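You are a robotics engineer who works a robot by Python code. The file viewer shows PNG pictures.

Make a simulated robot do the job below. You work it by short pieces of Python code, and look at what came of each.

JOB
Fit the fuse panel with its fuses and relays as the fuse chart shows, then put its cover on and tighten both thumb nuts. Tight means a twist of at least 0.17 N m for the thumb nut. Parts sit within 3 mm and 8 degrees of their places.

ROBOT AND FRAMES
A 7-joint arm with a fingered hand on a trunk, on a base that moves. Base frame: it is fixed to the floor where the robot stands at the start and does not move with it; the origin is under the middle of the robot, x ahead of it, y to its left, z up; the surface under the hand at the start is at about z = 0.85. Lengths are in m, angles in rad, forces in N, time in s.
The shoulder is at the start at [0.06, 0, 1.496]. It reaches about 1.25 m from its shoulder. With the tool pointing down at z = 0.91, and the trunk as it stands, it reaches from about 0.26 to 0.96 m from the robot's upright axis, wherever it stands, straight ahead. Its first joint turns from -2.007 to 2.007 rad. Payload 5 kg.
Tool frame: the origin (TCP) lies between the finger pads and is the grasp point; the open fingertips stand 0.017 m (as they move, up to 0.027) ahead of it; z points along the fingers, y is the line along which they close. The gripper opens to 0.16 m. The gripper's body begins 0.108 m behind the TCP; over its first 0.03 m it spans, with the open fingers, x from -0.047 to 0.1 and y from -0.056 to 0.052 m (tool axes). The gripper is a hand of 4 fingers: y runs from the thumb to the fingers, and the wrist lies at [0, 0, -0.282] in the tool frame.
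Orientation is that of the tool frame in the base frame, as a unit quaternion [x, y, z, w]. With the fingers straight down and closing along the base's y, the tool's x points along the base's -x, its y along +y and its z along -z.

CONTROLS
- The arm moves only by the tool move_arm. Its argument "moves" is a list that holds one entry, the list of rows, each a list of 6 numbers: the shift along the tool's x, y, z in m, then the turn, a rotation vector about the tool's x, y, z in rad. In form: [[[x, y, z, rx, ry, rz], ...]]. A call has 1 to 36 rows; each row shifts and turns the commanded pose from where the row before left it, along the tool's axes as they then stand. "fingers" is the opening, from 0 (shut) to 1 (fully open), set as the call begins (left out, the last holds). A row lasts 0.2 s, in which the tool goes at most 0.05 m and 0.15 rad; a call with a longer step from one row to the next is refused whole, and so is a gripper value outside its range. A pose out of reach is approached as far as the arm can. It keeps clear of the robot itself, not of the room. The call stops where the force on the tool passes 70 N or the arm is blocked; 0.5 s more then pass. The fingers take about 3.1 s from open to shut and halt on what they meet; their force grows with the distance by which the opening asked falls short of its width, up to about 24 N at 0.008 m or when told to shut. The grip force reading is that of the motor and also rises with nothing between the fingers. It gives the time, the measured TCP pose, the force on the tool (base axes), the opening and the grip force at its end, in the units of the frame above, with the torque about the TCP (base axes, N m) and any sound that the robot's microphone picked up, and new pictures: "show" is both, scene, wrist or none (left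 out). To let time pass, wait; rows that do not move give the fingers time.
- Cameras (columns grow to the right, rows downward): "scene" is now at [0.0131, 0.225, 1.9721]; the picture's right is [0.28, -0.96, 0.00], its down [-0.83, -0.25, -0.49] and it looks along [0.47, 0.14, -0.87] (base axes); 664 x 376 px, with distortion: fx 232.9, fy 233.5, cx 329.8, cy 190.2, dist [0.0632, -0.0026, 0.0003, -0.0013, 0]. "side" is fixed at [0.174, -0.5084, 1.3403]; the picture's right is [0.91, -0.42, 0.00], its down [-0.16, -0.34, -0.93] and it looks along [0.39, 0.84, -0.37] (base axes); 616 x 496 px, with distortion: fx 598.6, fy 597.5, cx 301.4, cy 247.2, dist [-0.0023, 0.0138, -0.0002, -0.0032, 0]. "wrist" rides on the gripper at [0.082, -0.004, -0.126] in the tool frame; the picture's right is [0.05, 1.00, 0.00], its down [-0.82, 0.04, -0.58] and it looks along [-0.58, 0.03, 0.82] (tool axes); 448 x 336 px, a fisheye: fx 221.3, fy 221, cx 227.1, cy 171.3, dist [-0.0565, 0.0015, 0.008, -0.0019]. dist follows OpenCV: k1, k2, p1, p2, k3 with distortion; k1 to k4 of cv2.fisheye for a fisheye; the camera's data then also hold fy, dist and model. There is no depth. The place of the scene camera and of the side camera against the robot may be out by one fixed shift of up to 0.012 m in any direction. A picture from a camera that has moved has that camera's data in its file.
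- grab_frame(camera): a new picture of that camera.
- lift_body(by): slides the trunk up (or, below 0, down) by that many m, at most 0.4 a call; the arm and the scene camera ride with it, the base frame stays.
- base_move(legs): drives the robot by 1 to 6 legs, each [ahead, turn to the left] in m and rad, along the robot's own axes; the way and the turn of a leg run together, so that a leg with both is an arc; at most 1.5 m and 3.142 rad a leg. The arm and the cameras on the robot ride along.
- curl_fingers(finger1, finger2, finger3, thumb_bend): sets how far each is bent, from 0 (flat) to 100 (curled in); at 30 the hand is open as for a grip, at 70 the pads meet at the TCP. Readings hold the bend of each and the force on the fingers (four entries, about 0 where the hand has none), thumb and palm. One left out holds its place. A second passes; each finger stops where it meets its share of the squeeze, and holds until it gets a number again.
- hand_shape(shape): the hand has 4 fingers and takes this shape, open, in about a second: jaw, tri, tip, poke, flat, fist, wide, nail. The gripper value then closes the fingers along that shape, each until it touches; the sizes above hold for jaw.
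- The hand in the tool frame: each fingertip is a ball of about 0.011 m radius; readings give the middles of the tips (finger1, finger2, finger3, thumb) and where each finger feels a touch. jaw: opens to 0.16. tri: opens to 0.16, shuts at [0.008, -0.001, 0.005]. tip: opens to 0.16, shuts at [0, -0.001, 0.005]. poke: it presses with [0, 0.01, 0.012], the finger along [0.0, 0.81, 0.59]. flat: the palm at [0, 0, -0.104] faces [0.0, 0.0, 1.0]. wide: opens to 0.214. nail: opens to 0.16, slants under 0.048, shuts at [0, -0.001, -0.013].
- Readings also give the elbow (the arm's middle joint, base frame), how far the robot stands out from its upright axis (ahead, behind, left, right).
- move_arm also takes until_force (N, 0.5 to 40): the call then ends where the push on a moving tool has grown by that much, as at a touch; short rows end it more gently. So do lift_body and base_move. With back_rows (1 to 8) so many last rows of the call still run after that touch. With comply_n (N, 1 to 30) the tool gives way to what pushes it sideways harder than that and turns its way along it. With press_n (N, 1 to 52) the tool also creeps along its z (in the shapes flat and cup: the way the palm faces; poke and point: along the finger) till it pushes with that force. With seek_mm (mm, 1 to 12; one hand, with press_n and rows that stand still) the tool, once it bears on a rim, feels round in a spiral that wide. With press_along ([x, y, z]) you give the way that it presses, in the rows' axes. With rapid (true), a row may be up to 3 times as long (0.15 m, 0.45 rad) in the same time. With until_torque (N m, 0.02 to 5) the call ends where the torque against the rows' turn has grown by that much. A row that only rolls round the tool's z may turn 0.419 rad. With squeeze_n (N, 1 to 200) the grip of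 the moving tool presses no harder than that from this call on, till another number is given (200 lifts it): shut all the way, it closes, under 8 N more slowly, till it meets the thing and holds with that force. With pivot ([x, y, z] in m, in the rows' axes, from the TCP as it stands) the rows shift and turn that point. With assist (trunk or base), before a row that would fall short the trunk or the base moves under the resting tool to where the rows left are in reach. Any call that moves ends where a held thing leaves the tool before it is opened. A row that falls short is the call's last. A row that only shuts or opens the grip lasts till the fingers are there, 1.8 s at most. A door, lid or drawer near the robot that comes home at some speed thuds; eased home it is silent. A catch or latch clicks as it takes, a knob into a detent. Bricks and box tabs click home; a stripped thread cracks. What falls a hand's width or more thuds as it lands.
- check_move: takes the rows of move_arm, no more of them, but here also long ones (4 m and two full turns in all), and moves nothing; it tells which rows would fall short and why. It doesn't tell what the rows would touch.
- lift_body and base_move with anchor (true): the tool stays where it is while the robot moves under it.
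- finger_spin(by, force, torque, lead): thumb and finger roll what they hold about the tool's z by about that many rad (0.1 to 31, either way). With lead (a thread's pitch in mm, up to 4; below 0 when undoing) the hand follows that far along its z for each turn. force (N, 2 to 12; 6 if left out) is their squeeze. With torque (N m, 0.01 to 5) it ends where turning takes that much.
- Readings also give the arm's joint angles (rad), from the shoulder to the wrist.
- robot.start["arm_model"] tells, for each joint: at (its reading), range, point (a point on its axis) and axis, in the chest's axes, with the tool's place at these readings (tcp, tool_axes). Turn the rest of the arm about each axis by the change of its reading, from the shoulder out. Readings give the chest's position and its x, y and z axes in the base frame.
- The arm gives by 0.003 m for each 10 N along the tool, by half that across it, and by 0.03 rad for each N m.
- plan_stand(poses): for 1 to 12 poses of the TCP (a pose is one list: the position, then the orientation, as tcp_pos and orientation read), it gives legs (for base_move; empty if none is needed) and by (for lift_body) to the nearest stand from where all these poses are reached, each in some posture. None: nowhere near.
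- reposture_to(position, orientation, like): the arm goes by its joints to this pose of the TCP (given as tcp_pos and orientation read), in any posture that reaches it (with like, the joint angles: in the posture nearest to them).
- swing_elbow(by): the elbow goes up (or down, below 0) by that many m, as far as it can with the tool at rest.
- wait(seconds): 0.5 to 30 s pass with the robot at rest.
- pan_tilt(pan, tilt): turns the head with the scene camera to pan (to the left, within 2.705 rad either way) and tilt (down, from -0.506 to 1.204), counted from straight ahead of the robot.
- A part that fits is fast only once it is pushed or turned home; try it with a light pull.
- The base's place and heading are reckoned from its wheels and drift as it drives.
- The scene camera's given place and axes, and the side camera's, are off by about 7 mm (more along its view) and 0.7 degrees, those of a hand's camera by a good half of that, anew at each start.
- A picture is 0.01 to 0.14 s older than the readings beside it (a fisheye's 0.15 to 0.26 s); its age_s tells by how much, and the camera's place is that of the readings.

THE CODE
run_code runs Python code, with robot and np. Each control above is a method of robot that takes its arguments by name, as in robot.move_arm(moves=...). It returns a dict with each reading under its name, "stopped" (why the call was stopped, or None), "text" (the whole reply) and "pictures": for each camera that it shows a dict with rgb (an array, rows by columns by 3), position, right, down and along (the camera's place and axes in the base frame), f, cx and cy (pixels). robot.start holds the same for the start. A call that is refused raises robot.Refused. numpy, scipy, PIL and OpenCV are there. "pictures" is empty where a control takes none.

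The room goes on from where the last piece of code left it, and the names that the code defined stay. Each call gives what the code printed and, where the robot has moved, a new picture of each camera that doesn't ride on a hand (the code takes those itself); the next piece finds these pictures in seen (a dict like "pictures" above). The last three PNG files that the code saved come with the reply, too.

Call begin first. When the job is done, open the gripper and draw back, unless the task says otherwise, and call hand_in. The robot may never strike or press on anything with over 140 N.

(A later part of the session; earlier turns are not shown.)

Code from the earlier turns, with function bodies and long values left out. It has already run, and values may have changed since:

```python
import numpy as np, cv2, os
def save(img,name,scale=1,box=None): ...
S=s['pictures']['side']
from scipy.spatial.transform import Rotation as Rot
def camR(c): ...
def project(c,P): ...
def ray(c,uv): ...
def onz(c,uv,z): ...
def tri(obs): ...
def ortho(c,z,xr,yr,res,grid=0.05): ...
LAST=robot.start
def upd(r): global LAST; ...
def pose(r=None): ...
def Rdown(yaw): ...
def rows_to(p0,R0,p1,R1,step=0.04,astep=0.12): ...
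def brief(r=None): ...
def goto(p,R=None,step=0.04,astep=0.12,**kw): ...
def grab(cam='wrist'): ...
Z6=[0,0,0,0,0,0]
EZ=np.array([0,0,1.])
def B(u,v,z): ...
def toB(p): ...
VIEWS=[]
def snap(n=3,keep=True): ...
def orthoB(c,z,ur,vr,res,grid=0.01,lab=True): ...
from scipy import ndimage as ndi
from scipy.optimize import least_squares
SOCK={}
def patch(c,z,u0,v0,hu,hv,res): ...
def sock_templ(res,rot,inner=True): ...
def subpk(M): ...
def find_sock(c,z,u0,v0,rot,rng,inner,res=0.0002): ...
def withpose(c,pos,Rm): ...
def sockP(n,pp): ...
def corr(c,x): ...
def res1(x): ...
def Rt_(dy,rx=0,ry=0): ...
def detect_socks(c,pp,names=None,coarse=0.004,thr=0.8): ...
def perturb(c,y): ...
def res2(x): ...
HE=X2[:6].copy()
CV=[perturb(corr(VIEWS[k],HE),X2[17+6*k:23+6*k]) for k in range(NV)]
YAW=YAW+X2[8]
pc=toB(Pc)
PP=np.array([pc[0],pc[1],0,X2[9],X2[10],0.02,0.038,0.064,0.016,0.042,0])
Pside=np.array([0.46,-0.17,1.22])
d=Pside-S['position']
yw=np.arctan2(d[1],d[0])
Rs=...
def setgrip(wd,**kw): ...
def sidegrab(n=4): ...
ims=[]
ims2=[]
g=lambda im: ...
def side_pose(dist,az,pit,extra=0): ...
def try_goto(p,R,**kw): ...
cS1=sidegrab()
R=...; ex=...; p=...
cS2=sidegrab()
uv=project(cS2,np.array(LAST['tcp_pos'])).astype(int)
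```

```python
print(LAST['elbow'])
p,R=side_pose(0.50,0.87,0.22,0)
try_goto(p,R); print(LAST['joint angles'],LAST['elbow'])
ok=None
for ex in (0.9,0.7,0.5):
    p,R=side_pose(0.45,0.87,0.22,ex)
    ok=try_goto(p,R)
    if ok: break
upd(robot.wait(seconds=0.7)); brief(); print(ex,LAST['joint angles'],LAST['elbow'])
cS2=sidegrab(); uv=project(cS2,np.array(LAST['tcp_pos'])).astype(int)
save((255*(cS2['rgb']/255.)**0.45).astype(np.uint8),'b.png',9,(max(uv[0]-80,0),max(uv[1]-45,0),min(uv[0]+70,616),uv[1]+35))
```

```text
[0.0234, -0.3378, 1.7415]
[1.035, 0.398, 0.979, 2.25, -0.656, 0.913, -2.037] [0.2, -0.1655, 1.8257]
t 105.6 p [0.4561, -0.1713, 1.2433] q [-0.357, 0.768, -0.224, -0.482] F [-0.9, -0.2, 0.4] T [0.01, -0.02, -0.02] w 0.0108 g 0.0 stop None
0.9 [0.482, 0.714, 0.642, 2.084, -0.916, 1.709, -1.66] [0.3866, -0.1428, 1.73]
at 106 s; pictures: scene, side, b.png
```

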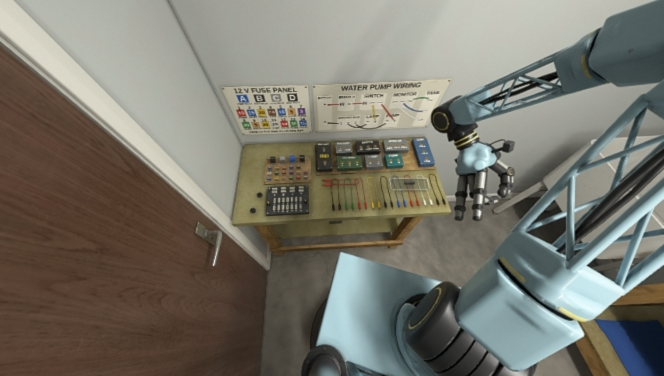

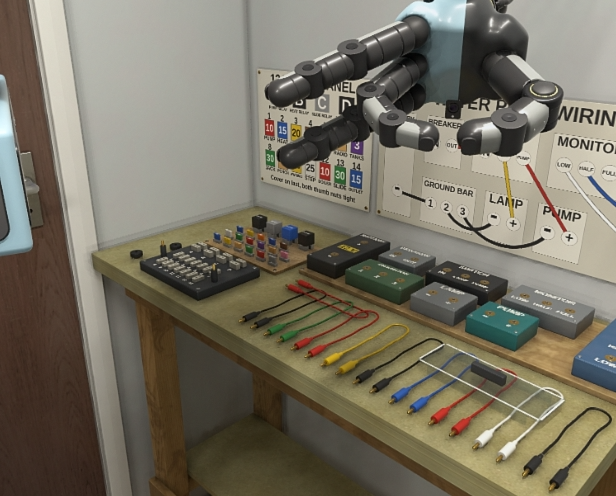

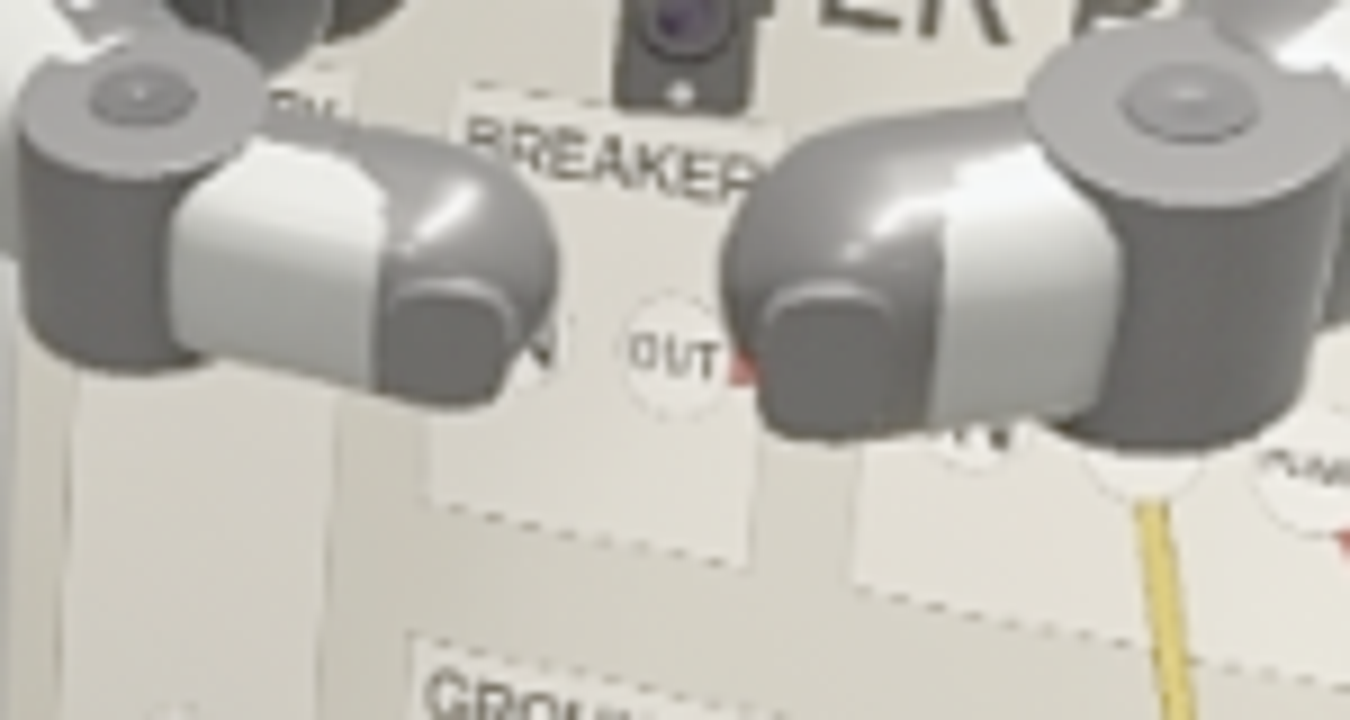

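```python
try_goto([0.52,0.1,1.2],Rdown(0.6))
try_goto(B(0.66,0.36,1.05),Rdown(YAW)); print(LAST['joint angles'],LAST['elbow'])
def sweep(views,u,v,hu,hv,zs,res=0.0005):
    sc=[]
    for z in zs:
        Ps=[]
        for c in views:
            P,_,_,uv=patch(c,z,u,v,hu,hv,res); P=P-P.mean((0,1)); Ps.append(P.ravel()/np.linalg.norm(P))
        M=np.array(Ps); sc.append(((M@M.T).sum()-len(M))/(len(M)**2-len(M)))
    i=int(np.argmax(sc)); return round(zs[i],4),round(sc[i],2)
zs=np.arange(0.84,0.93,0.0005)
tv=[CV[i] for i in (2,3,5,12,15)]
print('board',sweep(tv,0.709,0.37,0.004,0.05,zs),sweep(tv,0.714,0.263,0.005,0.005,zs))
for v in (0.441,0.391,0.341,0.291): print('relay',v,sweep([CV[i] for i in (2,3,4,5,12,15)],0.834,v,0.008,0.011,zs))
for (u,v) in [(0.7565,0.3845),(0.7245,0.3485),(0.7885,0.3485),(0.7565,0.3485)]: print('fuse',sweep([CV[i] for i in (3,5,12,15)],u,v,0.002,0.006,zs,0.00025))
pv=[CV[i] for i in (1,7,8,10,13,20)]
print('panel label',sweep(pv,0.6305,0.382,0.005,0.005,zs),sweep(pv,0.6305,0.340,0.005,0.005,zs))
print('bench',sweep([CV[i] for i in (1,7,13,20)],0.60,0.23,0.02,0.02,zs), sweep([CV[i] for i in (1,10,13,20)],0.60,0.49,0.012,0.02,zs))
ims=[orthoB(CV[i],0.893,(0.72,0.90),(0.12,0.48),0.00055) for i in (3,4,5,15)]
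save(np.vstack([np.hstack(ims[:2]),np.hstack(ims[2:])]),'a.png')
```

```text
[-0.456, 0.97, 0.649, 1.642, -0.775, 0.803, -0.452] [0.4358, 0.2127, 1.6298]
board (np.float64(0.8595), np.float32(0.83)) (np.float64(0.859), np.float32(0.6))
relay 0.441 (np.float64(0.896), np.float32(0.93))
relay 0.391 (np.float64(0.896), np.float32(0.89))
relay 0.341 (np.float64(0.896), np.float32(0.92))
relay 0.291 (np.float64(0.896), np.float32(0.91))
fuse (np.float64(0.8795), np.float32(0.97))
fuse (np.float64(0.8795), np.float32(0.95))
fuse (np.float64(0.879), np.float32(0.93))
fuse (np.float64(0.8795), np.float32(0.92))
panel label (np.float64(0.872), np.float32(0.98)) (np.float64(0.8715), np.float32(0.98))
bench (np.float64(0.8475), np.float32(0.87)) (np.float64(0.853), np.float32(0.95))
at 111 s; pictures: scene, side, a.png
```

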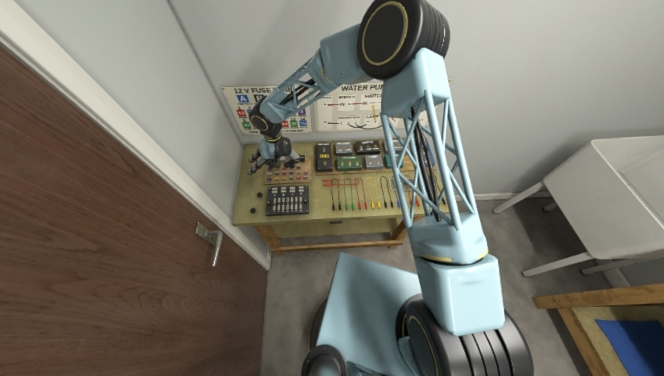

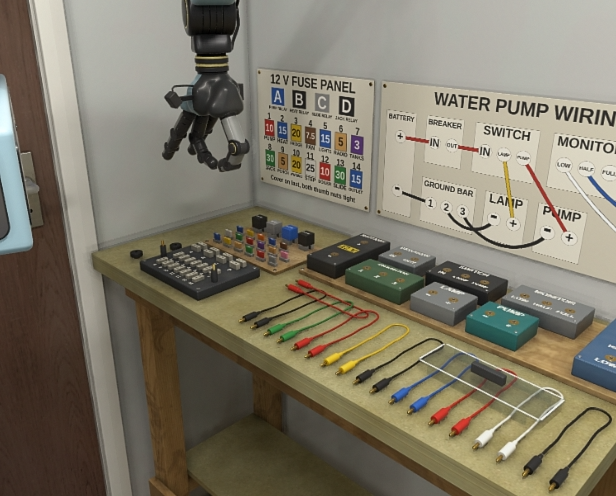

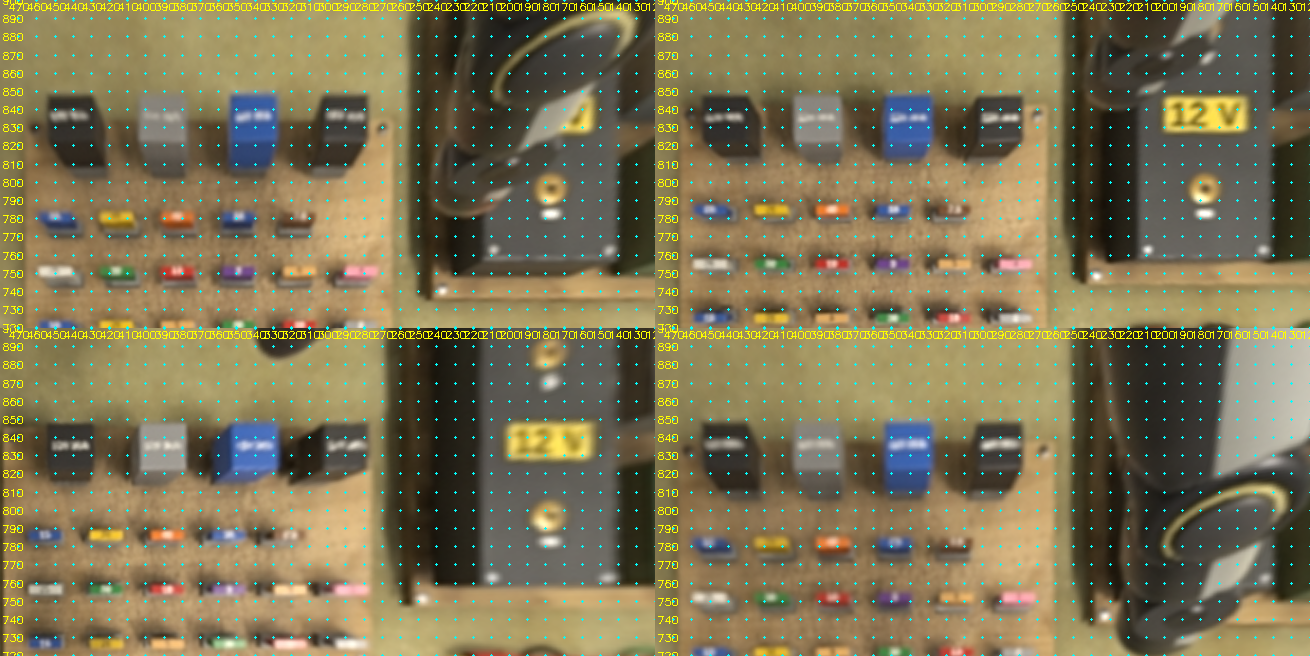

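```python
# hand-eye
Rtc=Rot.concatenate([Rot.from_quat(c['q']).inv()*Rot.from_matrix(camR(corr(c,HE)).T) for c in VIEWS]).mean()
ptc=np.mean([Rot.from_quat(c['q']).inv().apply(corr(c,HE)['position']-c['tcp']) for c in VIEWS],0); print('cam in tool',ptc,Rtc.as_matrix().T)
def cam2tool(c):
    R=Rot.from_matrix(camR(c).T)*Rtc.inv(); return c['position']-R.apply(ptc),R
def tool2cam(c,p,R): return withpose(c,p+R.apply(ptc),(R*Rtc).as_matrix().T)
def prior_cam(c):
    c1=corr(c,HE); p1,R1=cam2tool(c1)
    p=0.6*p1+0.4*c['tcp']; R=Rot.concatenate([R1,Rot.from_quat(c['q'])]).mean(weights=[0.6,0.4])
    return tool2cam(c,p,R)
ZF=0.8795
ims=[orthoB(CV[i],ZF,(0.71,0.80),(0.26,0.47),0.0003,0) for i in (3,5,12,15)]
# white text blobs on fuse tops
TR={}
for r in range(3):
    for k in range(6):
        if (r,k)!=(2,5): TR[(r+1,k+1)]=[0.7240+0.032*r,0.4555-0.036*k]
white=[(1,1),(1,4),(1,5),(2,2),(2,3),(2,4),(3,1),(3,3),(3,4),(3,5)]
def blob(c,u,v,z):
    P,us,vs,uv=patch(c,z,u,v,0.004,0.009,0.0002); m=P.min(2)
    k=ndi.gaussian_filter(m,(3,10)); k=k[8:-8,20:-20]
    i,j,_=subpk(k); return us[0]+(i+8)*0.0002,vs[0]+(j+20)*0.0002
for key in white:
    obs=[]
    for i in (2,3,5,6,11,12,14,15):
        f_=blob(CV[i],*TR[key],ZF); obs.append((CV[i],project(CV[i],B(f_[0],f_[1],ZF))))
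    P=tri(obs); e=[np.linalg.norm(project(c,P)-uv) for c,uv in obs]
    obs=[o for o,x in zip(obs,e) if x<=sorted(e)[-3]]; P=tri(obs)
    print(key,((toB(P)-[*TR[key],ZF])*1000).round(2),np.round(e,1))
save(np.vstack([np.hstack(ims[:2]),np.hstack(ims[2:])]),'a.png')
```

```text
cam in tool [ 0.0794 -0.0021 -0.1301] [[ 0.0535  0.9985 -0.0076]
 [-0.8137  0.0392 -0.58  ]
 [-0.5788  0.0373  0.8146]]
(1, 1) [0.42 0.17 0.11] [0.9 0.7 1.2 4.2 0.3 0.3 0.4 0.7]
(1, 4) [ 0.41  0.62 -0.21] [0.1 0.1 0.  0.1 0.1 0.1 0.2 0.1]
(1, 5) [ 0.31  0.53 -0.03] [0.2 0.1 0.6 0.1 0.2 0.3 0.5 0.2]
(2, 2) [ 0.49  0.57 -0.5 ] [0.1 0.2 0.1 0.2 0.1 0.1 0.2 0.1]
(2, 3) [ 0.22  0.52 -0.1 ] [0.3 0.2 0.  0.2 0.2 0.1 0.3 0.1]
(2, 4) [0.36 0.47 1.16] [0.6 0.1 0.7 0.6 0.4 0.2 0.7 0.2]
(3, 1) [ 0.87  0.57 -0.42] [0.2 0.2 0.3 0.1 0.2 0.1 0.2 0.3]
(3, 3) [0.48 0.69 0.01] [0.2 0.2 0.2 0.1 0.2 0.1 0.1 0.1]
(3, 4) [ 0.65  0.58 -0.11] [0.1 0.4 0.2 0.4 0.4 0.4 0.3 0.6]
(3, 5) [ 0.65 -0.21 -0.35] [0.1 0.5 0.4 0.2 0.2 0.3 0.3 0.3]
at 111 s; pictures: a.png
```

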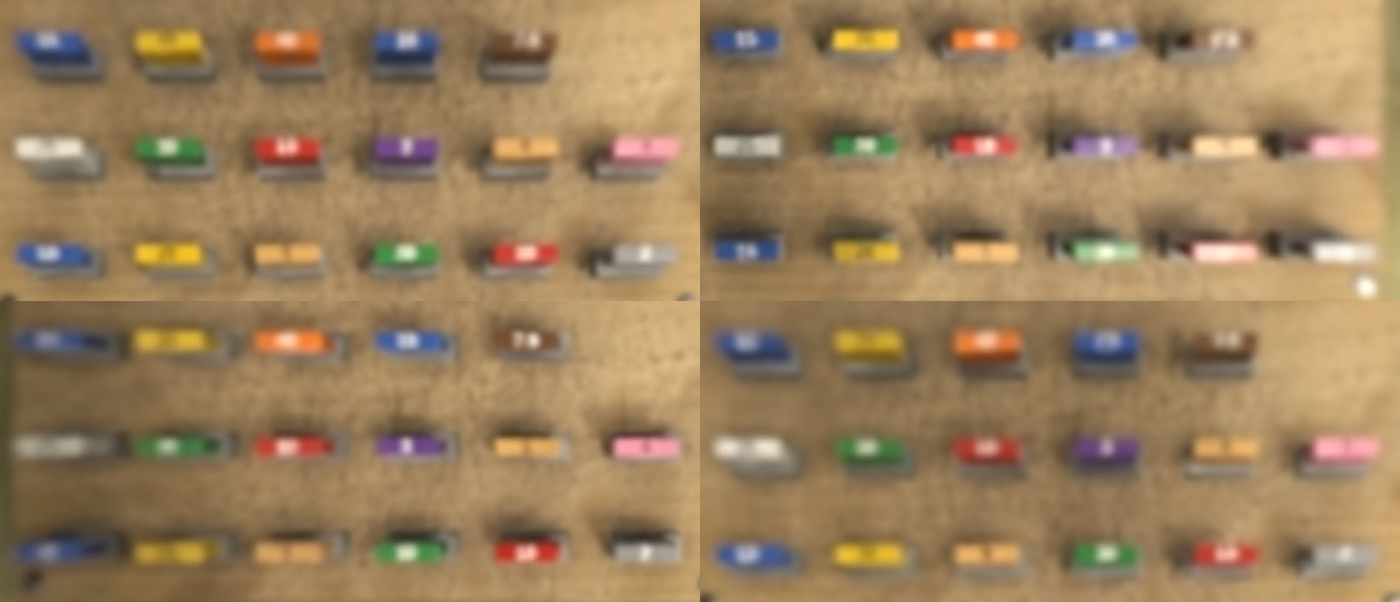

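```python
ZF=0.8793
for (r_,k) in TR: TR[(r_,k)]=[0.7245+0.032*(r_-1),0.4560-0.036*(k-1)]
RES=0.00025
LM={}
def add_lm(name,u,v,z,hu,hv,views,ch='min'):
    Ps=[]
    for c in views:
        P=patch(c,z,u,v,hu,hv,RES)[0].min(2); Ps.append((P-P.mean())/P.std())
    LM[name]=dict(P=(u,v,z),T=np.median(Ps,0).astype(np.float32),on=True)
for key in white: add_lm(key,*TR[key],ZF,0.00225,0.0065,[CV[i] for i in (3,5,12,15,4)])
RL={'k1':0.441,'grey':0.391,'blue':0.341,'k2':0.291}
for n,v in RL.items(): add_lm('R'+n,0.837,v,0.896,0.005,0.0115,[CV[i] for i in (3,5,12,15)])
pv=[CV[i] for i in (1,7,8,10,13,20)]
for i,n in enumerate('ABCD'): add_lm('L'+n,pc[0]+0.0485,pc[1]+0.063-0.042*i,0.8718,0.005,0.006,pv)
for i in range(7):
    add_lm('L%d'%(i+8),pc[0]-0.0365,pc[1]+0.06-0.02*i,0.8718,0.0045,0.0065,[CV[i_] for i_ in (1,7,8,10,13,20)])
FILLED=set()
def match_lm(c,name,rng):
    L=LM[name]; u,v,z=L['P']; T=L['T']
    P,us,vs,uv=patch(c,z,u,v,(T.shape[0]//2)*RES+rng,(T.shape[1]//2)*RES+rng,RES)
    if uv.min()<2 or uv[...,0].max()>445 or uv[...,1].max()>333: return None
    M=cv2.matchTemplate(P.min(2),T,cv2.TM_CCOEFF_NORMED); i,j,sc=subpk(M)
    if sc<0.85 or P.min(2).std()<8 or not(0<i<M.shape[0]-1 and 0<j<M.shape[1]-1): return None
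    return project(c,B(us[0]+(i+T.shape[0]//2)*RES,vs[0]+(j+T.shape[1]//2)*RES,z))
def locate(c,verbose=True):
    c0=prior_cam(c); c1=c0; pt,Rt0=cam2tool(c0)
    def mk(y): return tool2cam(c0,pt+y[:3],Rot.from_rotvec(y[3:])*Rt0)
    y=np.zeros(6)
    for rng in (0.003,0.0012):
        Ps=[];uvs=[];sg=[];nm=[]
        for n,L in LM.items():
            if not L['on']: continue
            m=match_lm(c1,n,rng)
            if m is not None: Ps.append(B(*L['P'])); uvs.append(m); sg.append(0.2); nm.append(n)
        for n in SOCK:
            if n in FILLED or (isinstance(n,str) and n[0] in FILLED): continue
            P=toB(sockP(n,PP)); f_=find_sock(c1,P[2],P[0],P[1],SOCK[n][2],min(rng,0.002),True)
            if f_ and f_[2]>0.82: Ps.append(B(*P)); uvs.append(project(c1,B(f_[0],f_[1],P[2]))); sg.append(0.12); nm.append(n)
        if not Ps: break
        Ps=np.array(Ps);uvs=np.array(uvs);sg=np.array(sg)
        rs=lambda y:np.r_[((project(mk(y),Ps)-uvs)/sg[:,None]).ravel(),y[:3]/0.0007,y[3:]/0.0015]
        g_=least_squares(rs,y,loss='cauchy',f_scale=2.0,x_scale=0.001); y=g_.x; c1=mk(y)
    c1['n']=len(Ps)
    if len(Ps):
        e=np.linalg.norm(project(c1,Ps)-uvs,axis=1); c1['lm']=dict(zip(nm,e.round(2)))
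        if verbose: print('  loc n=%d med=%.2f shift'%(len(Ps),np.median(e)),(y*1000).round(1))
    return c1
for i in (1,3,4,5,7):
    c1=locate(VIEWS[i]); print(((cam2tool(c1)[0]-cam2tool(CV[i])[0])*1000).round(2))
CUR=[None,None]
def look(n=3,verbose=True):
    c=locate(snap(n,keep=False),verbose); CUR[0],CUR[1]=cam2tool(c); return c
def mv(p,R=None,step=0.04,astep=0.12,**kw):
    R=CUR[1] if R is None else R; p=np.array(p,float)
    rows=rows_to(CUR[0],CUR[1],p,R,step,astep); r=None
    while rows:
        r=upd(robot.move_arm(moves=[rows[:36]],**kw)); rows=rows[36:]
        if r['stopped']:
            print('STOPPED',r['stopped']); CUR[0],CUR[1]=pose(); return r
    CUR[0],CUR[1]=p,R
    return r
G=np.array([-0.0003,0.001,-0.0015])
def RT(dy,tilt=0): return Rdown(YAW+dy)*Rot.from_rotvec([-tilt,0,0])
def mvG(uvz,R,**kw): return mv(B(*uvz)-R.apply(G),R,**kw)
def showG():
    print('  G',(toB(CUR[0]+CUR[1].apply(G))*1000).round(2),'F',LAST['ft_force'],'ff',LAST['finger forces'],'w',LAST['gripper_width'])
def turn_to(dy0,dy1):
    n=int(np.ceil(abs(dy1-dy0)/1.6))
    for i in range(1,n+1): mv(CUR[0],RT(dy0+(dy1-dy0)*i/n),astep=0.14)
c=look()
r=upd(robot.swing_elbow(by=0.1)); print(r['joint angles'])
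c=look()
mvG((0.7245,0.42,1.0),RT(0)); turn_to(0,-np.pi); print(LAST['joint angles'])
setgrip(0.0145); c=look()
mvG((0.7245,0.456,0.92),RT(-np.pi,0.09)); c=look(); showG(); print(LAST['text'])
save(c['rgb'],'a.png',3)
```

```text
loc n=45 med=0.08 shift [ 0.1  0.1 -0.2 -1.8  2.4  0. ]
[0.04 0.09 0.14]
  loc n=22 med=0.10 shift [ 0.2 -0.6  1.  -0.7  1.3 -0.1]
[0.13 0.06 0.05]
  loc n=14 med=0.11 shift [ 0.1 -0.3  0.2 -0.1 -0.3  0.5]
[-0.04  0.12  0.3 ]
  loc n=36 med=0.10 shift [ 0.9 -0.1 -0.1  0.2  0.7 -0.3]
[ 0.12 -0.12 -0.03]
  loc n=44 med=0.10 shift [ 0.7  0.7  0.5 -2.   0.6 -0.7]
[0.06 0.32 0.23]
  loc n=43 med=0.10 shift [ 0.  -0.4  0.6 -0.2  0.7 -0.3]
[-0.696, 0.869, 0.284, 1.649, -0.356, 0.668, -0.747]
  loc n=43 med=0.09 shift [ 0.2 -0.2  0.5 -0.4  0.9 -0.4]
[-1.168, 1.087, -0.415, 1.353, 0.522, 0.806, 1.829]
  loc n=14 med=0.12 shift [ 1.2 -0.6  0.1 -0.1 -0.1  0.6]
  loc n=12 med=0.09 shift [ 0.7 -0.5  0.4 -0.1  0.5  1.2]
  G [723.41 454.52 921.71] F [0.4, -0.4, 0.1] ff [0.0, 0.0, 0.1, 0.0, 0.0, 0.1] w 0.013
t: 125.1
tcp_pos: [0.5305, 0.6711, 0.9193]
orientation: [0.985, 0.166, 0.007, 0.045]
ft_force: [0.4, -0.4, 0.1]
mean force: [-0.21, 0.07, 0.25]
wrist_torque: [-0.01, 0.0, 0.0]
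gripper_width: 0.013
gripper_force: 0.1
shape: nail
bend: [1.0, 72.0, 1.0, 58.0]
finger forces: [0.0, 0.0, 0.1, 0.0, 0.0, 0.1]
fingertips: [[0.0298, 0.1243, -0.0148], [-0.0001, 0.0179, -0.0109], [-0.0302, 0.1253, -0.015], [-0.0003, -0.0184, -0.0138]]
joint angles: [-1.218, 1.276, -0.45, 1.152, 0.483, 0.871, 1.965]
elbow: [0.2465, 0.4554, 1.4853]
trunk travel left (down, up): [-0.731, 0.259]
robot x, y, heading: [-0.0006, 0.0006, -0.004]
stands out: [0.629, 0.31, 0.763, 0.35]
chest position: [-0.0005, 0.0003, 1.3748]
chest axes: [[1.0, 0.0, -0.0001], [0.0, 1.0, -0.0004], [0.0001, 0.0004, 1.0]]
head pan, tilt: [0.29, 1.054]
at 125 s; pictures: scene, side, a.png
```

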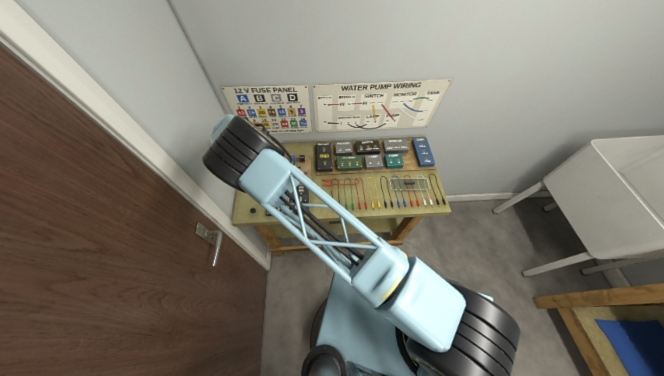

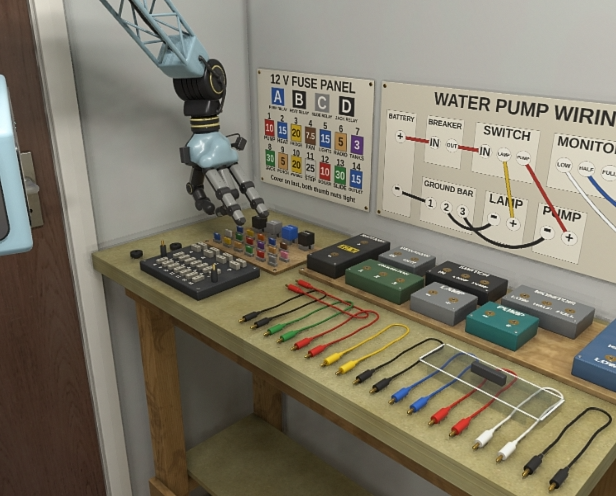

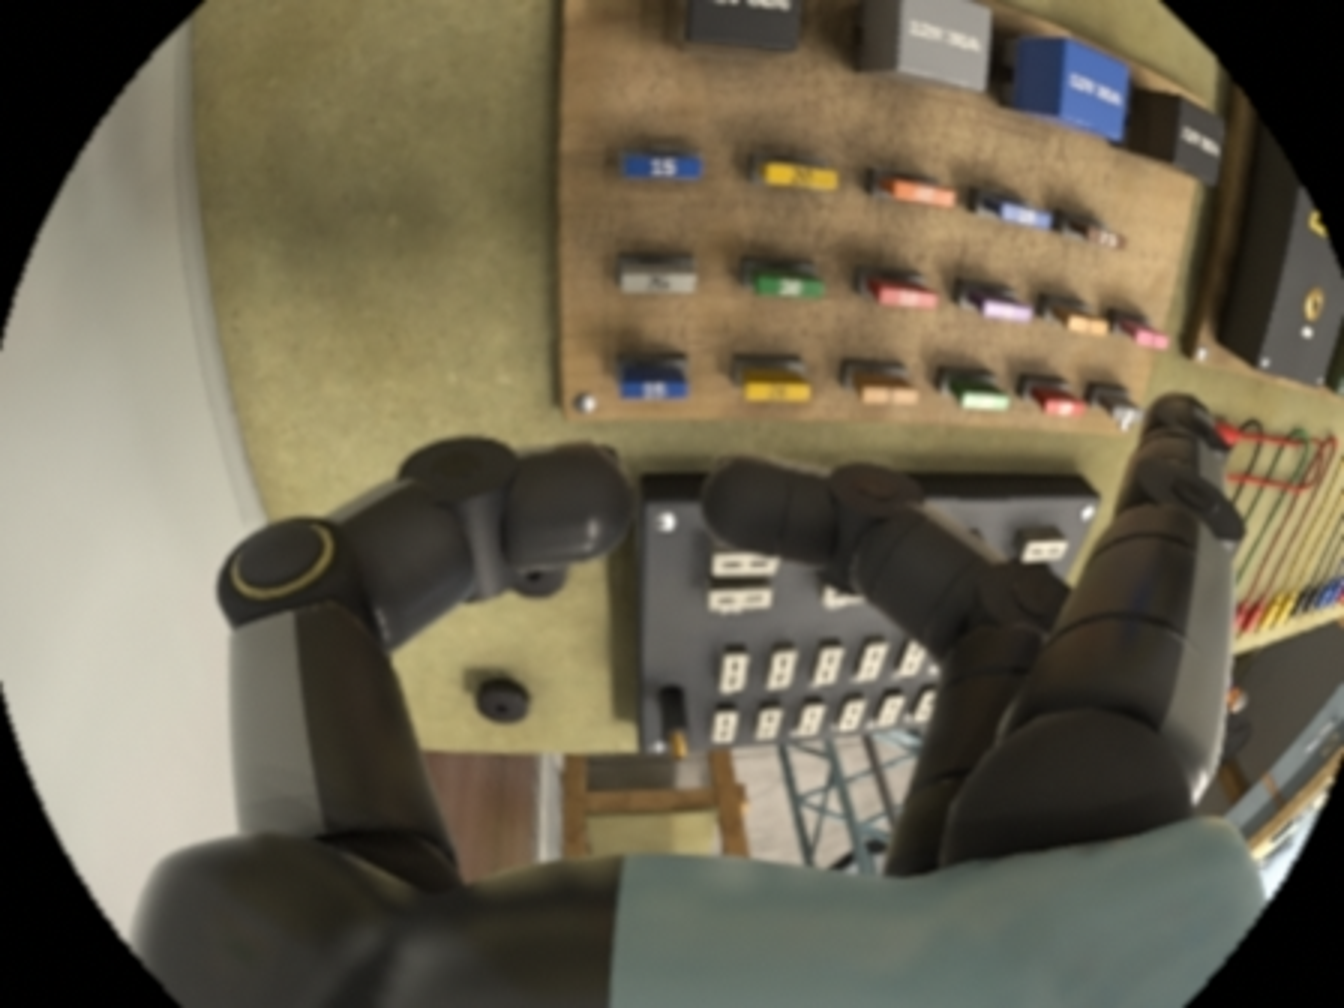

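```python
def zoom(c,center,hw=40,hh=30,sc=12,pts=(),lines=(),gam=0.7):
    u0,v0=int(round(center[0]))-hw,int(round(center[1]))-hh
    im=c['rgb'][v0:v0+2*hh,u0:u0+2*hw]; im=(255*(im/255.)**gam).astype(np.uint8)
    im=cv2.resize(im,None,fx=sc,fy=sc,interpolation=cv2.INTER_CUBIC)
    f_=lambda uv:((np.asarray(uv)-[u0,v0]+0.5)*sc-0.5)
    for P,col in pts:
        for uv in project(c,np.array(P).reshape(-1,3)): cv2.circle(im,tuple(int(x) for x in np.round(f_(uv))),2,col,-1)
    for P,col in lines:
        uv=f_(project(c,np.array(P))); cv2.polylines(im,[np.round(uv).astype(np.int32)],False,col,1,cv2.LINE_AA)
    return im
def ball(c,P,r):
    d_=P-c['position']; L=np.linalg.norm(d_); d_/=L; a=np.cross(d_,EZ); a/=np.linalg.norm(a); b=np.cross(d_,a)
    t=np.linspace(0,2*np.pi,60)[:,None]; return P+r*1.003*(np.cos(t)*a+np.sin(t)*b)
def toolP(P,c): 
    p,R=cam2tool(c); return p+R.apply(P)
def hand_lines(c):
    tp=c['tips']; return [(ball(c,toolP(tp[1],c),0.0102),(0,255,0)),(ball(c,toolP(tp[3],c),0.012),(0,255,0))]
save(zoom(c,project(c,toolP(G,c)),50,35,12,pts=[(toolP(G,c),(255,0,0))],lines=hand_lines(c)),'a.png')
R=RT(-np.pi,0.09)
for z in (0.91,0.905,0.904,0.903,0.902):
    mvG((0.7245,0.456,z),R); c=look(); showG(); print('   rot err',((CUR[1]*R.inv()).as_rotvec()*1000).round(1))
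```

```text
loc n=13 med=0.10 shift [ 1.7 -0.   0.4  0.2 -0.4 -0. ]
  G [725.   457.15 909.2 ] F [-0.3, -0.3, 0.1] ff [0.1, 0.0, 0.0, 0.0, 0.1, 0.1] w 0.013
   rot err [-3.5  0.8  4.3]
  loc n=12 med=0.07 shift [ 0.9 -0.1  0.1  0.6 -1.6  1. ]
  G [724.93 455.94 905.11] F [-0.6, 0.1, -0.1] ff [0.0, 0.0, 0.1, 0.1, 0.1, 0.0] w 0.013
   rot err [ 2.6 -1.6 -1. ]
  loc n=12 med=0.11 shift [ 0.8 -0.  -0.3  0.6 -0.2  1. ]
  G [724.35 455.62 904.21] F [0.1, -0.4, 0.0] ff [0.1, 0.0, 0.0, 0.1, 0.1, 0.0] w 0.013
   rot err [ 2.8 -1.8 -1.1]
  loc n=12 med=0.09 shift [ 0.6 -0.4  0.6 -0.1 -1.7 -0.1]
  G [724.6  456.31 902.69] F [0.6, -0.1, -0.2] ff [0.0, 0.0, 0.0, 0.1, 0.0, 0.0] w 0.013
   rot err [ 2.8 -2.2 -1. ]
  loc n=11 med=0.10 shift [-0.1  0.2 -0.3 -0.1 -0.8  0.9]
  G [724.58 456.56 901.31] F [0.2, 0.1, -0.4] ff [0.0, 0.0, 0.1, 0.1, 0.0, 0.1] w 0.013
   rot err [ 0.9  6.4 -1. ]
at 132 s; pictures: scene, side, a.png
```

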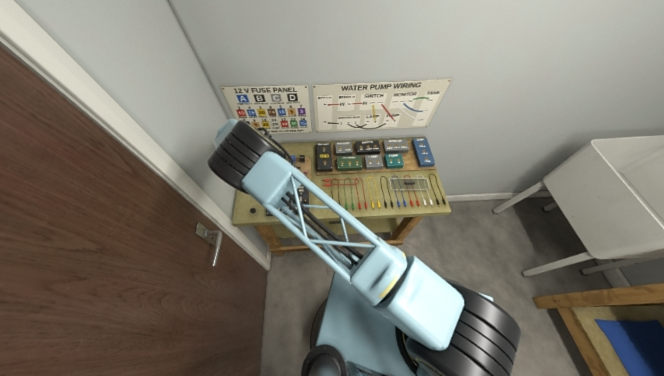

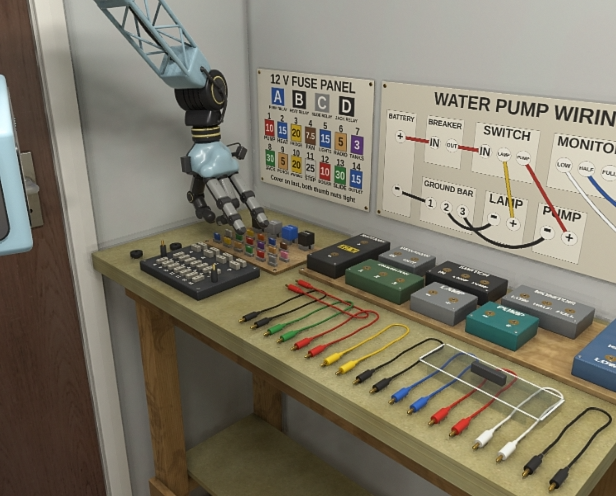

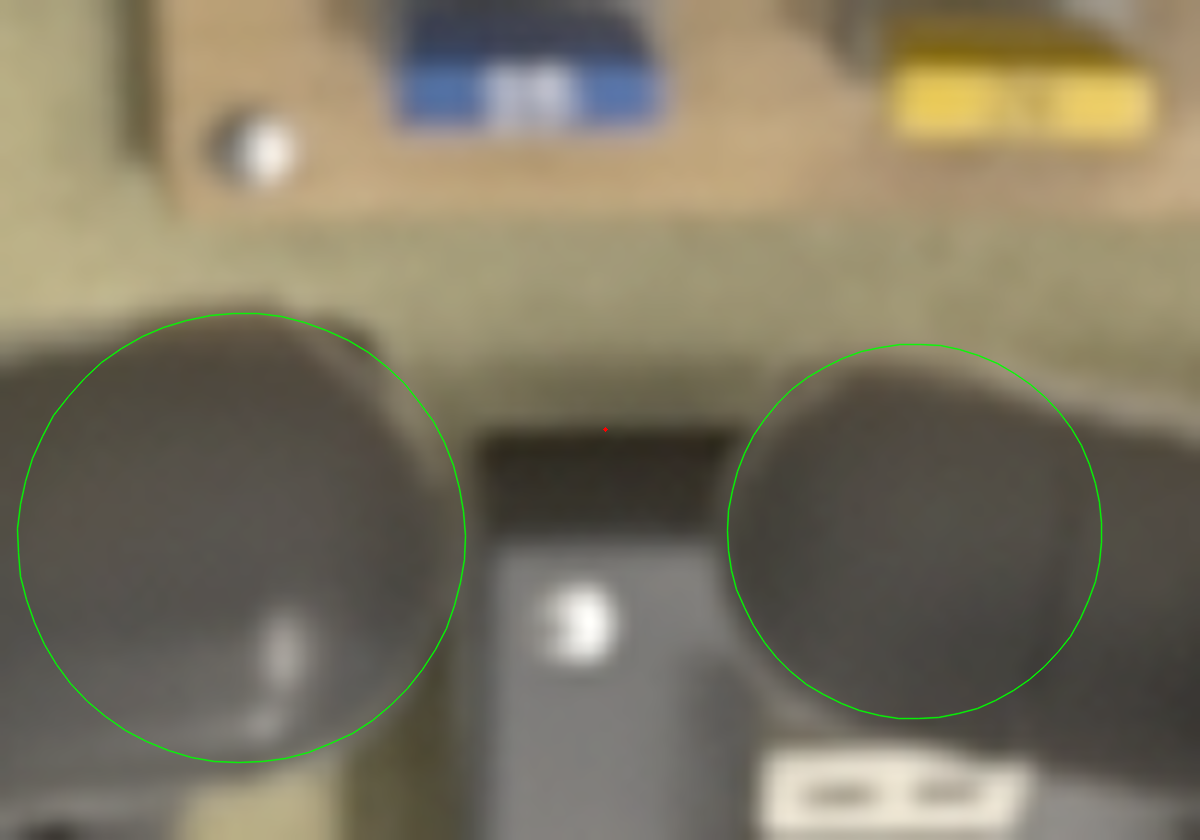

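```python
def mvG(uvz,R,rtol=0.012,**kw):
    if (CUR[1]*R.inv()).magnitude()<rtol: R=CUR[1]
    return mv(B(*uvz)-R.apply(G),R,**kw)
def dmove(d,step=0.04,**kw):
    return mv(CUR[0]+B(*d),CUR[1],step=step,**kw)
def feel():
    r=upd(robot.wait(seconds=0.5)); return np.array(r['mean force']),np.array(r['finger forces'])
setgrip(0.003); print(LAST['fingertips'])
mvG((0.7245,0.456,0.886),R); c=look(); showG()
mvG((0.7245,0.456,0.884),R); c=look(); showG()
for i in range(14):
    dmove((0,0,-0.0005)); c=look(1,False); F=np.array(LAST['mean force']); ff=LAST['finger forces']
    print((toB(CUR[0]+CUR[1].apply(G))*1000).round(2),F,ff,[k for k in LAST if 'touch' in k])
    if F[2]>2.0 or max(ff)>2.0: break
print(LAST['text'])
c=look()
save(zoom(c,project(c,toolP(G,c)),50,35,12,pts=[(toolP(G,c),(255,0,0))],lines=hand_lines(c)),'a.png')
dmove((0,0,0.006))
```

```text
[[0.0303, 0.1104, -0.0037], [-0.0001, 0.0063, -0.0132], [-0.03, 0.1102, -0.0037], [-0.0004, -0.0102, -0.0154]]
  loc n=10 med=0.18 shift [ 1.2  0.  -0.2 -0.5 -0.6  0.8]
  G [724.09 454.47 884.88] F [-0.5, 0.0, -0.3] ff [0.3, 0.0, 0.1, 0.1, 0.0, 0.0] w 0.0001
  loc n=10 med=0.15 shift [ 0.1 -1.1 -0.2 -0.3 -1.   0.2]
  G [725.35 456.65 884.53] F [-0.4, 0.1, 1.1] ff [0.3, 0.1, 0.0, 0.1, 0.1, 0.1] w 0.0001
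[725.35 456.69 884.52] [0.11 0.1  0.21] [0.3, 0.0, 0.1, 0.0, 0.0, 0.0] ['touch']
[724.52 457.15 884.24] [ 0.17 -0.05  0.57] [0.4, 0.0, 0.0, 0.0, 0.0, 0.1] ['touch']
[724.53 457.17 884.26] [ 0.12 -0.11  0.69] [0.4, 0.0, 0.0, 0.0, 0.0, 0.0] ['touch']
[724.53 457.16 884.25] [0.1  0.09 0.37] [0.2, 0.1, 0.0, 0.1, 0.0, 0.1] ['touch']
[724.28 456.93 883.32] [-0.13  0.52  1.32] [1.1, 0.1, 0.0, 0.0, 0.1, 0.1] ['touch']
[724.34 456.93 883.33] [0.09 0.03 1.06] [1.2, 0.1, 0.0, 0.0, 0.0, 0.0] ['touch']
[724.37 456.3  882.6 ] [0.08 0.64 2.27] [2.2, 0.1, 0.1, 0.0, 0.0, 0.0] ['touch']
t: 145.3
tcp_pos: [0.5303, 0.6729, 0.8813]
orientation: [0.985, 0.168, 0.006, 0.049]
ft_force: [-0.7, 0.1, 2.6]
mean force: [0.08, 0.64, 2.27]
wrist_torque: [-0.17, -0.13, 0.03]
gripper_width: 0.0001
gripper_force: 23.9
shape: nail
bend: [27.0, 76.0, 27.0, 86.0]
finger forces: [2.2, 0.1, 0.1, 0.0, 0.0, 0.0]
fingertips: [[0.0299, 0.0955, 0.0042], [-0.0001, 0.0063, -0.0132], [-0.0297, 0.0939, 0.0034], [-0.0004, -0.0102, -0.0154]]
touch: [[0.0308, 0.0966, 0.0127], -, -, -]
joint angles: [-1.208, 1.344, -0.442, 1.098, 0.483, 0.859, 1.976]
elbow: [0.2508, 0.4564, 1.4494]
trunk travel left (down, up): [-0.731, 0.259]
robot x, y, heading: [-0.0006, 0.0006, -0.004]
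stands out: [0.629, 0.31, 0.767, 0.35]
chest position: [-0.0006, 0.0002, 1.3748]
chest axes: [[1.0, 0.0, 0.0], [0.0, 1.0, -0.0004], [0.0, 0.0004, 1.0]]
head pan, tilt: [0.29, 1.054]
  loc n=11 med=0.09 shift [ 1.7 -1.1  0.4 -0.5 -0.6 -0.1]
at 147 s; pictures: scene, side, a.png
```

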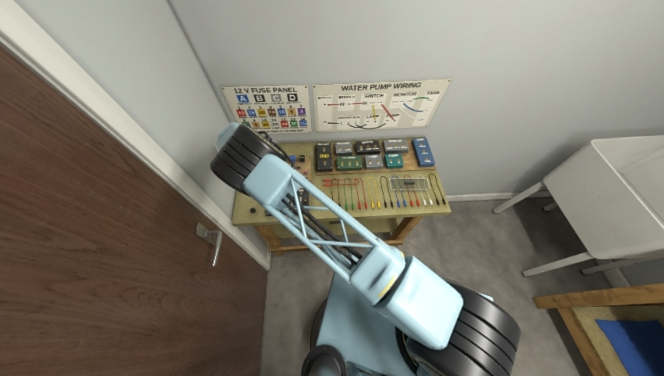

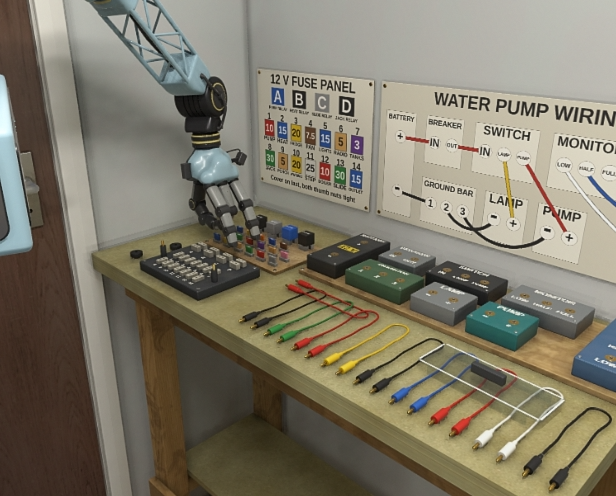

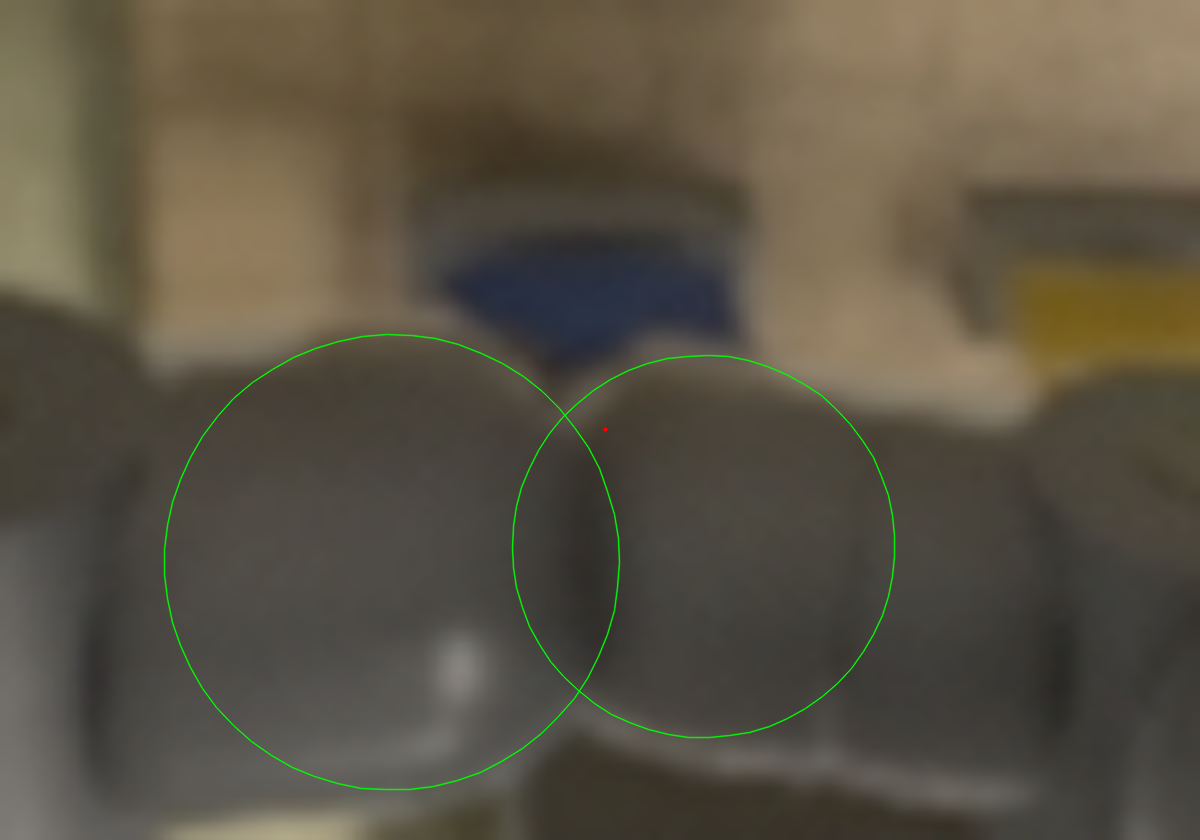

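```python
dmove((0,0,0.05)); c=look(); print(c['lm'])
save(orthoB(c,ZF,(0.71,0.80),(0.26,0.47),0.0002),'a.png')
for wd in (0.02,0.014,0.010,0.007,0.005):
    setgrip(wd); 
    for k in range(2):
        upd(robot.wait(seconds=2)); print(wd,LAST['gripper_width'],LAST['gripper_force'],LAST['bend'],LAST['fingertips'])
setgrip(0.02)
setgrip(0.0,squeeze_n=5)
for k in range(4):
    upd(robot.wait(seconds=2)); print('shut5',LAST['gripper_width'],LAST['gripper_force'],LAST['bend'],LAST['fingertips'])
setgrip(0.0145)
```

```text
loc n=12 med=0.08 shift [ 0.2  0.3 -0.  -0.2  0.1  0.4]
{(1, 1): np.float64(0.05), (2, 2): np.float64(0.14), (3, 1): np.float64(0.07), (3, 3): np.float64(0.35), (3, 5): np.float64(0.11), 'Rgrey': np.float64(0.1), 'Rblue': np.float64(0.07), 'Rk2': np.float64(0.16), 1: np.float64(0.02), 2: np.float64(0.04), 3: np.float64(0.03), 'A1': np.float64(0.13)}
0.02 0.0207 0.0 [2.0, 70.0, 2.0, 56.0] [[0.0297, 0.1233, -0.0133], [0.0005, 0.0206, -0.0123], [-0.0296, 0.1243, -0.0147], [-0.0001, -0.0225, -0.0143]]
0.02 0.0207 0.0 [2.0, 70.0, 2.0, 56.0] [[0.0297, 0.1233, -0.0133], [0.0005, 0.0206, -0.0123], [-0.0296, 0.1243, -0.0147], [-0.0001, -0.0225, -0.0143]]
0.014 0.0144 0.0 [1.0, 72.0, 1.0, 57.0] [[0.0302, 0.1247, -0.015], [0.0006, 0.0184, -0.0119], [-0.0299, 0.1246, -0.0155], [0.0, -0.0198, -0.0142]]
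0.014 0.0144 0.0 [1.0, 72.0, 1.0, 57.0] [[0.0302, 0.1247, -0.015], [0.0006, 0.0184, -0.0119], [-0.0299, 0.1246, -0.0155], [0.0, -0.0198, -0.0142]]
0.01 0.0096 0.1 [2.0, 72.0, 1.0, 59.0] [[0.03, 0.1246, -0.015], [-0.0002, 0.0159, -0.0116], [-0.0294, 0.1251, -0.0149], [-0.0003, -0.0175, -0.0146]]
0.01 0.0096 0.0 [2.0, 72.0, 1.0, 59.0] [[0.03, 0.1246, -0.015], [-0.0002, 0.0159, -0.0116], [-0.0294, 0.1251, -0.0149], [-0.0003, -0.0175, -0.0146]]
0.007 0.0077 0.2 [2.0, 73.0, 2.0, 59.0] [[0.0312, 0.1232, -0.0142], [0.0005, 0.0144, -0.0114], [-0.03, 0.1231, -0.0132], [-0.0001, -0.0174, -0.0138]]
0.007 0.0077 0.1 [2.0, 73.0, 2.0, 59.0] [[0.0312, 0.1232, -0.0142], [0.0005, 0.0144, -0.0114], [-0.03, 0.1231, -0.0132], [-0.0001, -0.0174, -0.0138]]
0.005 0.0056 0.0 [3.0, 73.0, 2.0, 60.0] [[0.0297, 0.1215, -0.0116], [0.0003, 0.0133, -0.0115], [-0.0301, 0.1221, -0.0126], [-0.0003, -0.0157, -0.0142]]
0.005 0.0056 0.0 [3.0, 73.0, 2.0, 60.0] [[0.0297, 0.1215, -0.0116], [0.0003, 0.0133, -0.0115], [-0.0301, 0.1221, -0.0126], [-0.0003, -0.0157, -0.0142]]
shut5 0.0002 4.2 [22.0, 75.0, 23.0, 85.0] [[0.0298, 0.1013, 0.0021], [-0.0004, 0.0069, -0.0116], [-0.0299, 0.0998, 0.0015], [-0.0002, -0.0112, -0.0136]]
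shut5 0.0002 5.0 [22.0, 75.0, 23.0, 85.0] [[0.0298, 0.1013, 0.0021], [-0.0004, 0.0069, -0.0116], [-0.0299, 0.0998, 0.0015], [-0.0002, -0.0112, -0.0136]]
shut5 0.0002 4.7 [22.0, 75.0, 23.0, 85.0] [[0.0298, 0.1013, 0.0021], [-0.0004, 0.0069, -0.0116], [-0.0299, 0.0998, 0.0015], [-0.0002, -0.0112, -0.0136]]
shut5 0.0002 4.5 [22.0, 75.0, 23.0, 85.0] [[0.0298, 0.1013, 0.0021], [-0.0004, 0.0069, -0.0116], [-0.0299, 0.0998, 0.0015], [-0.0002, -0.0112, -0.0136]]
at 188 s; pictures: scene, side, a.png
```

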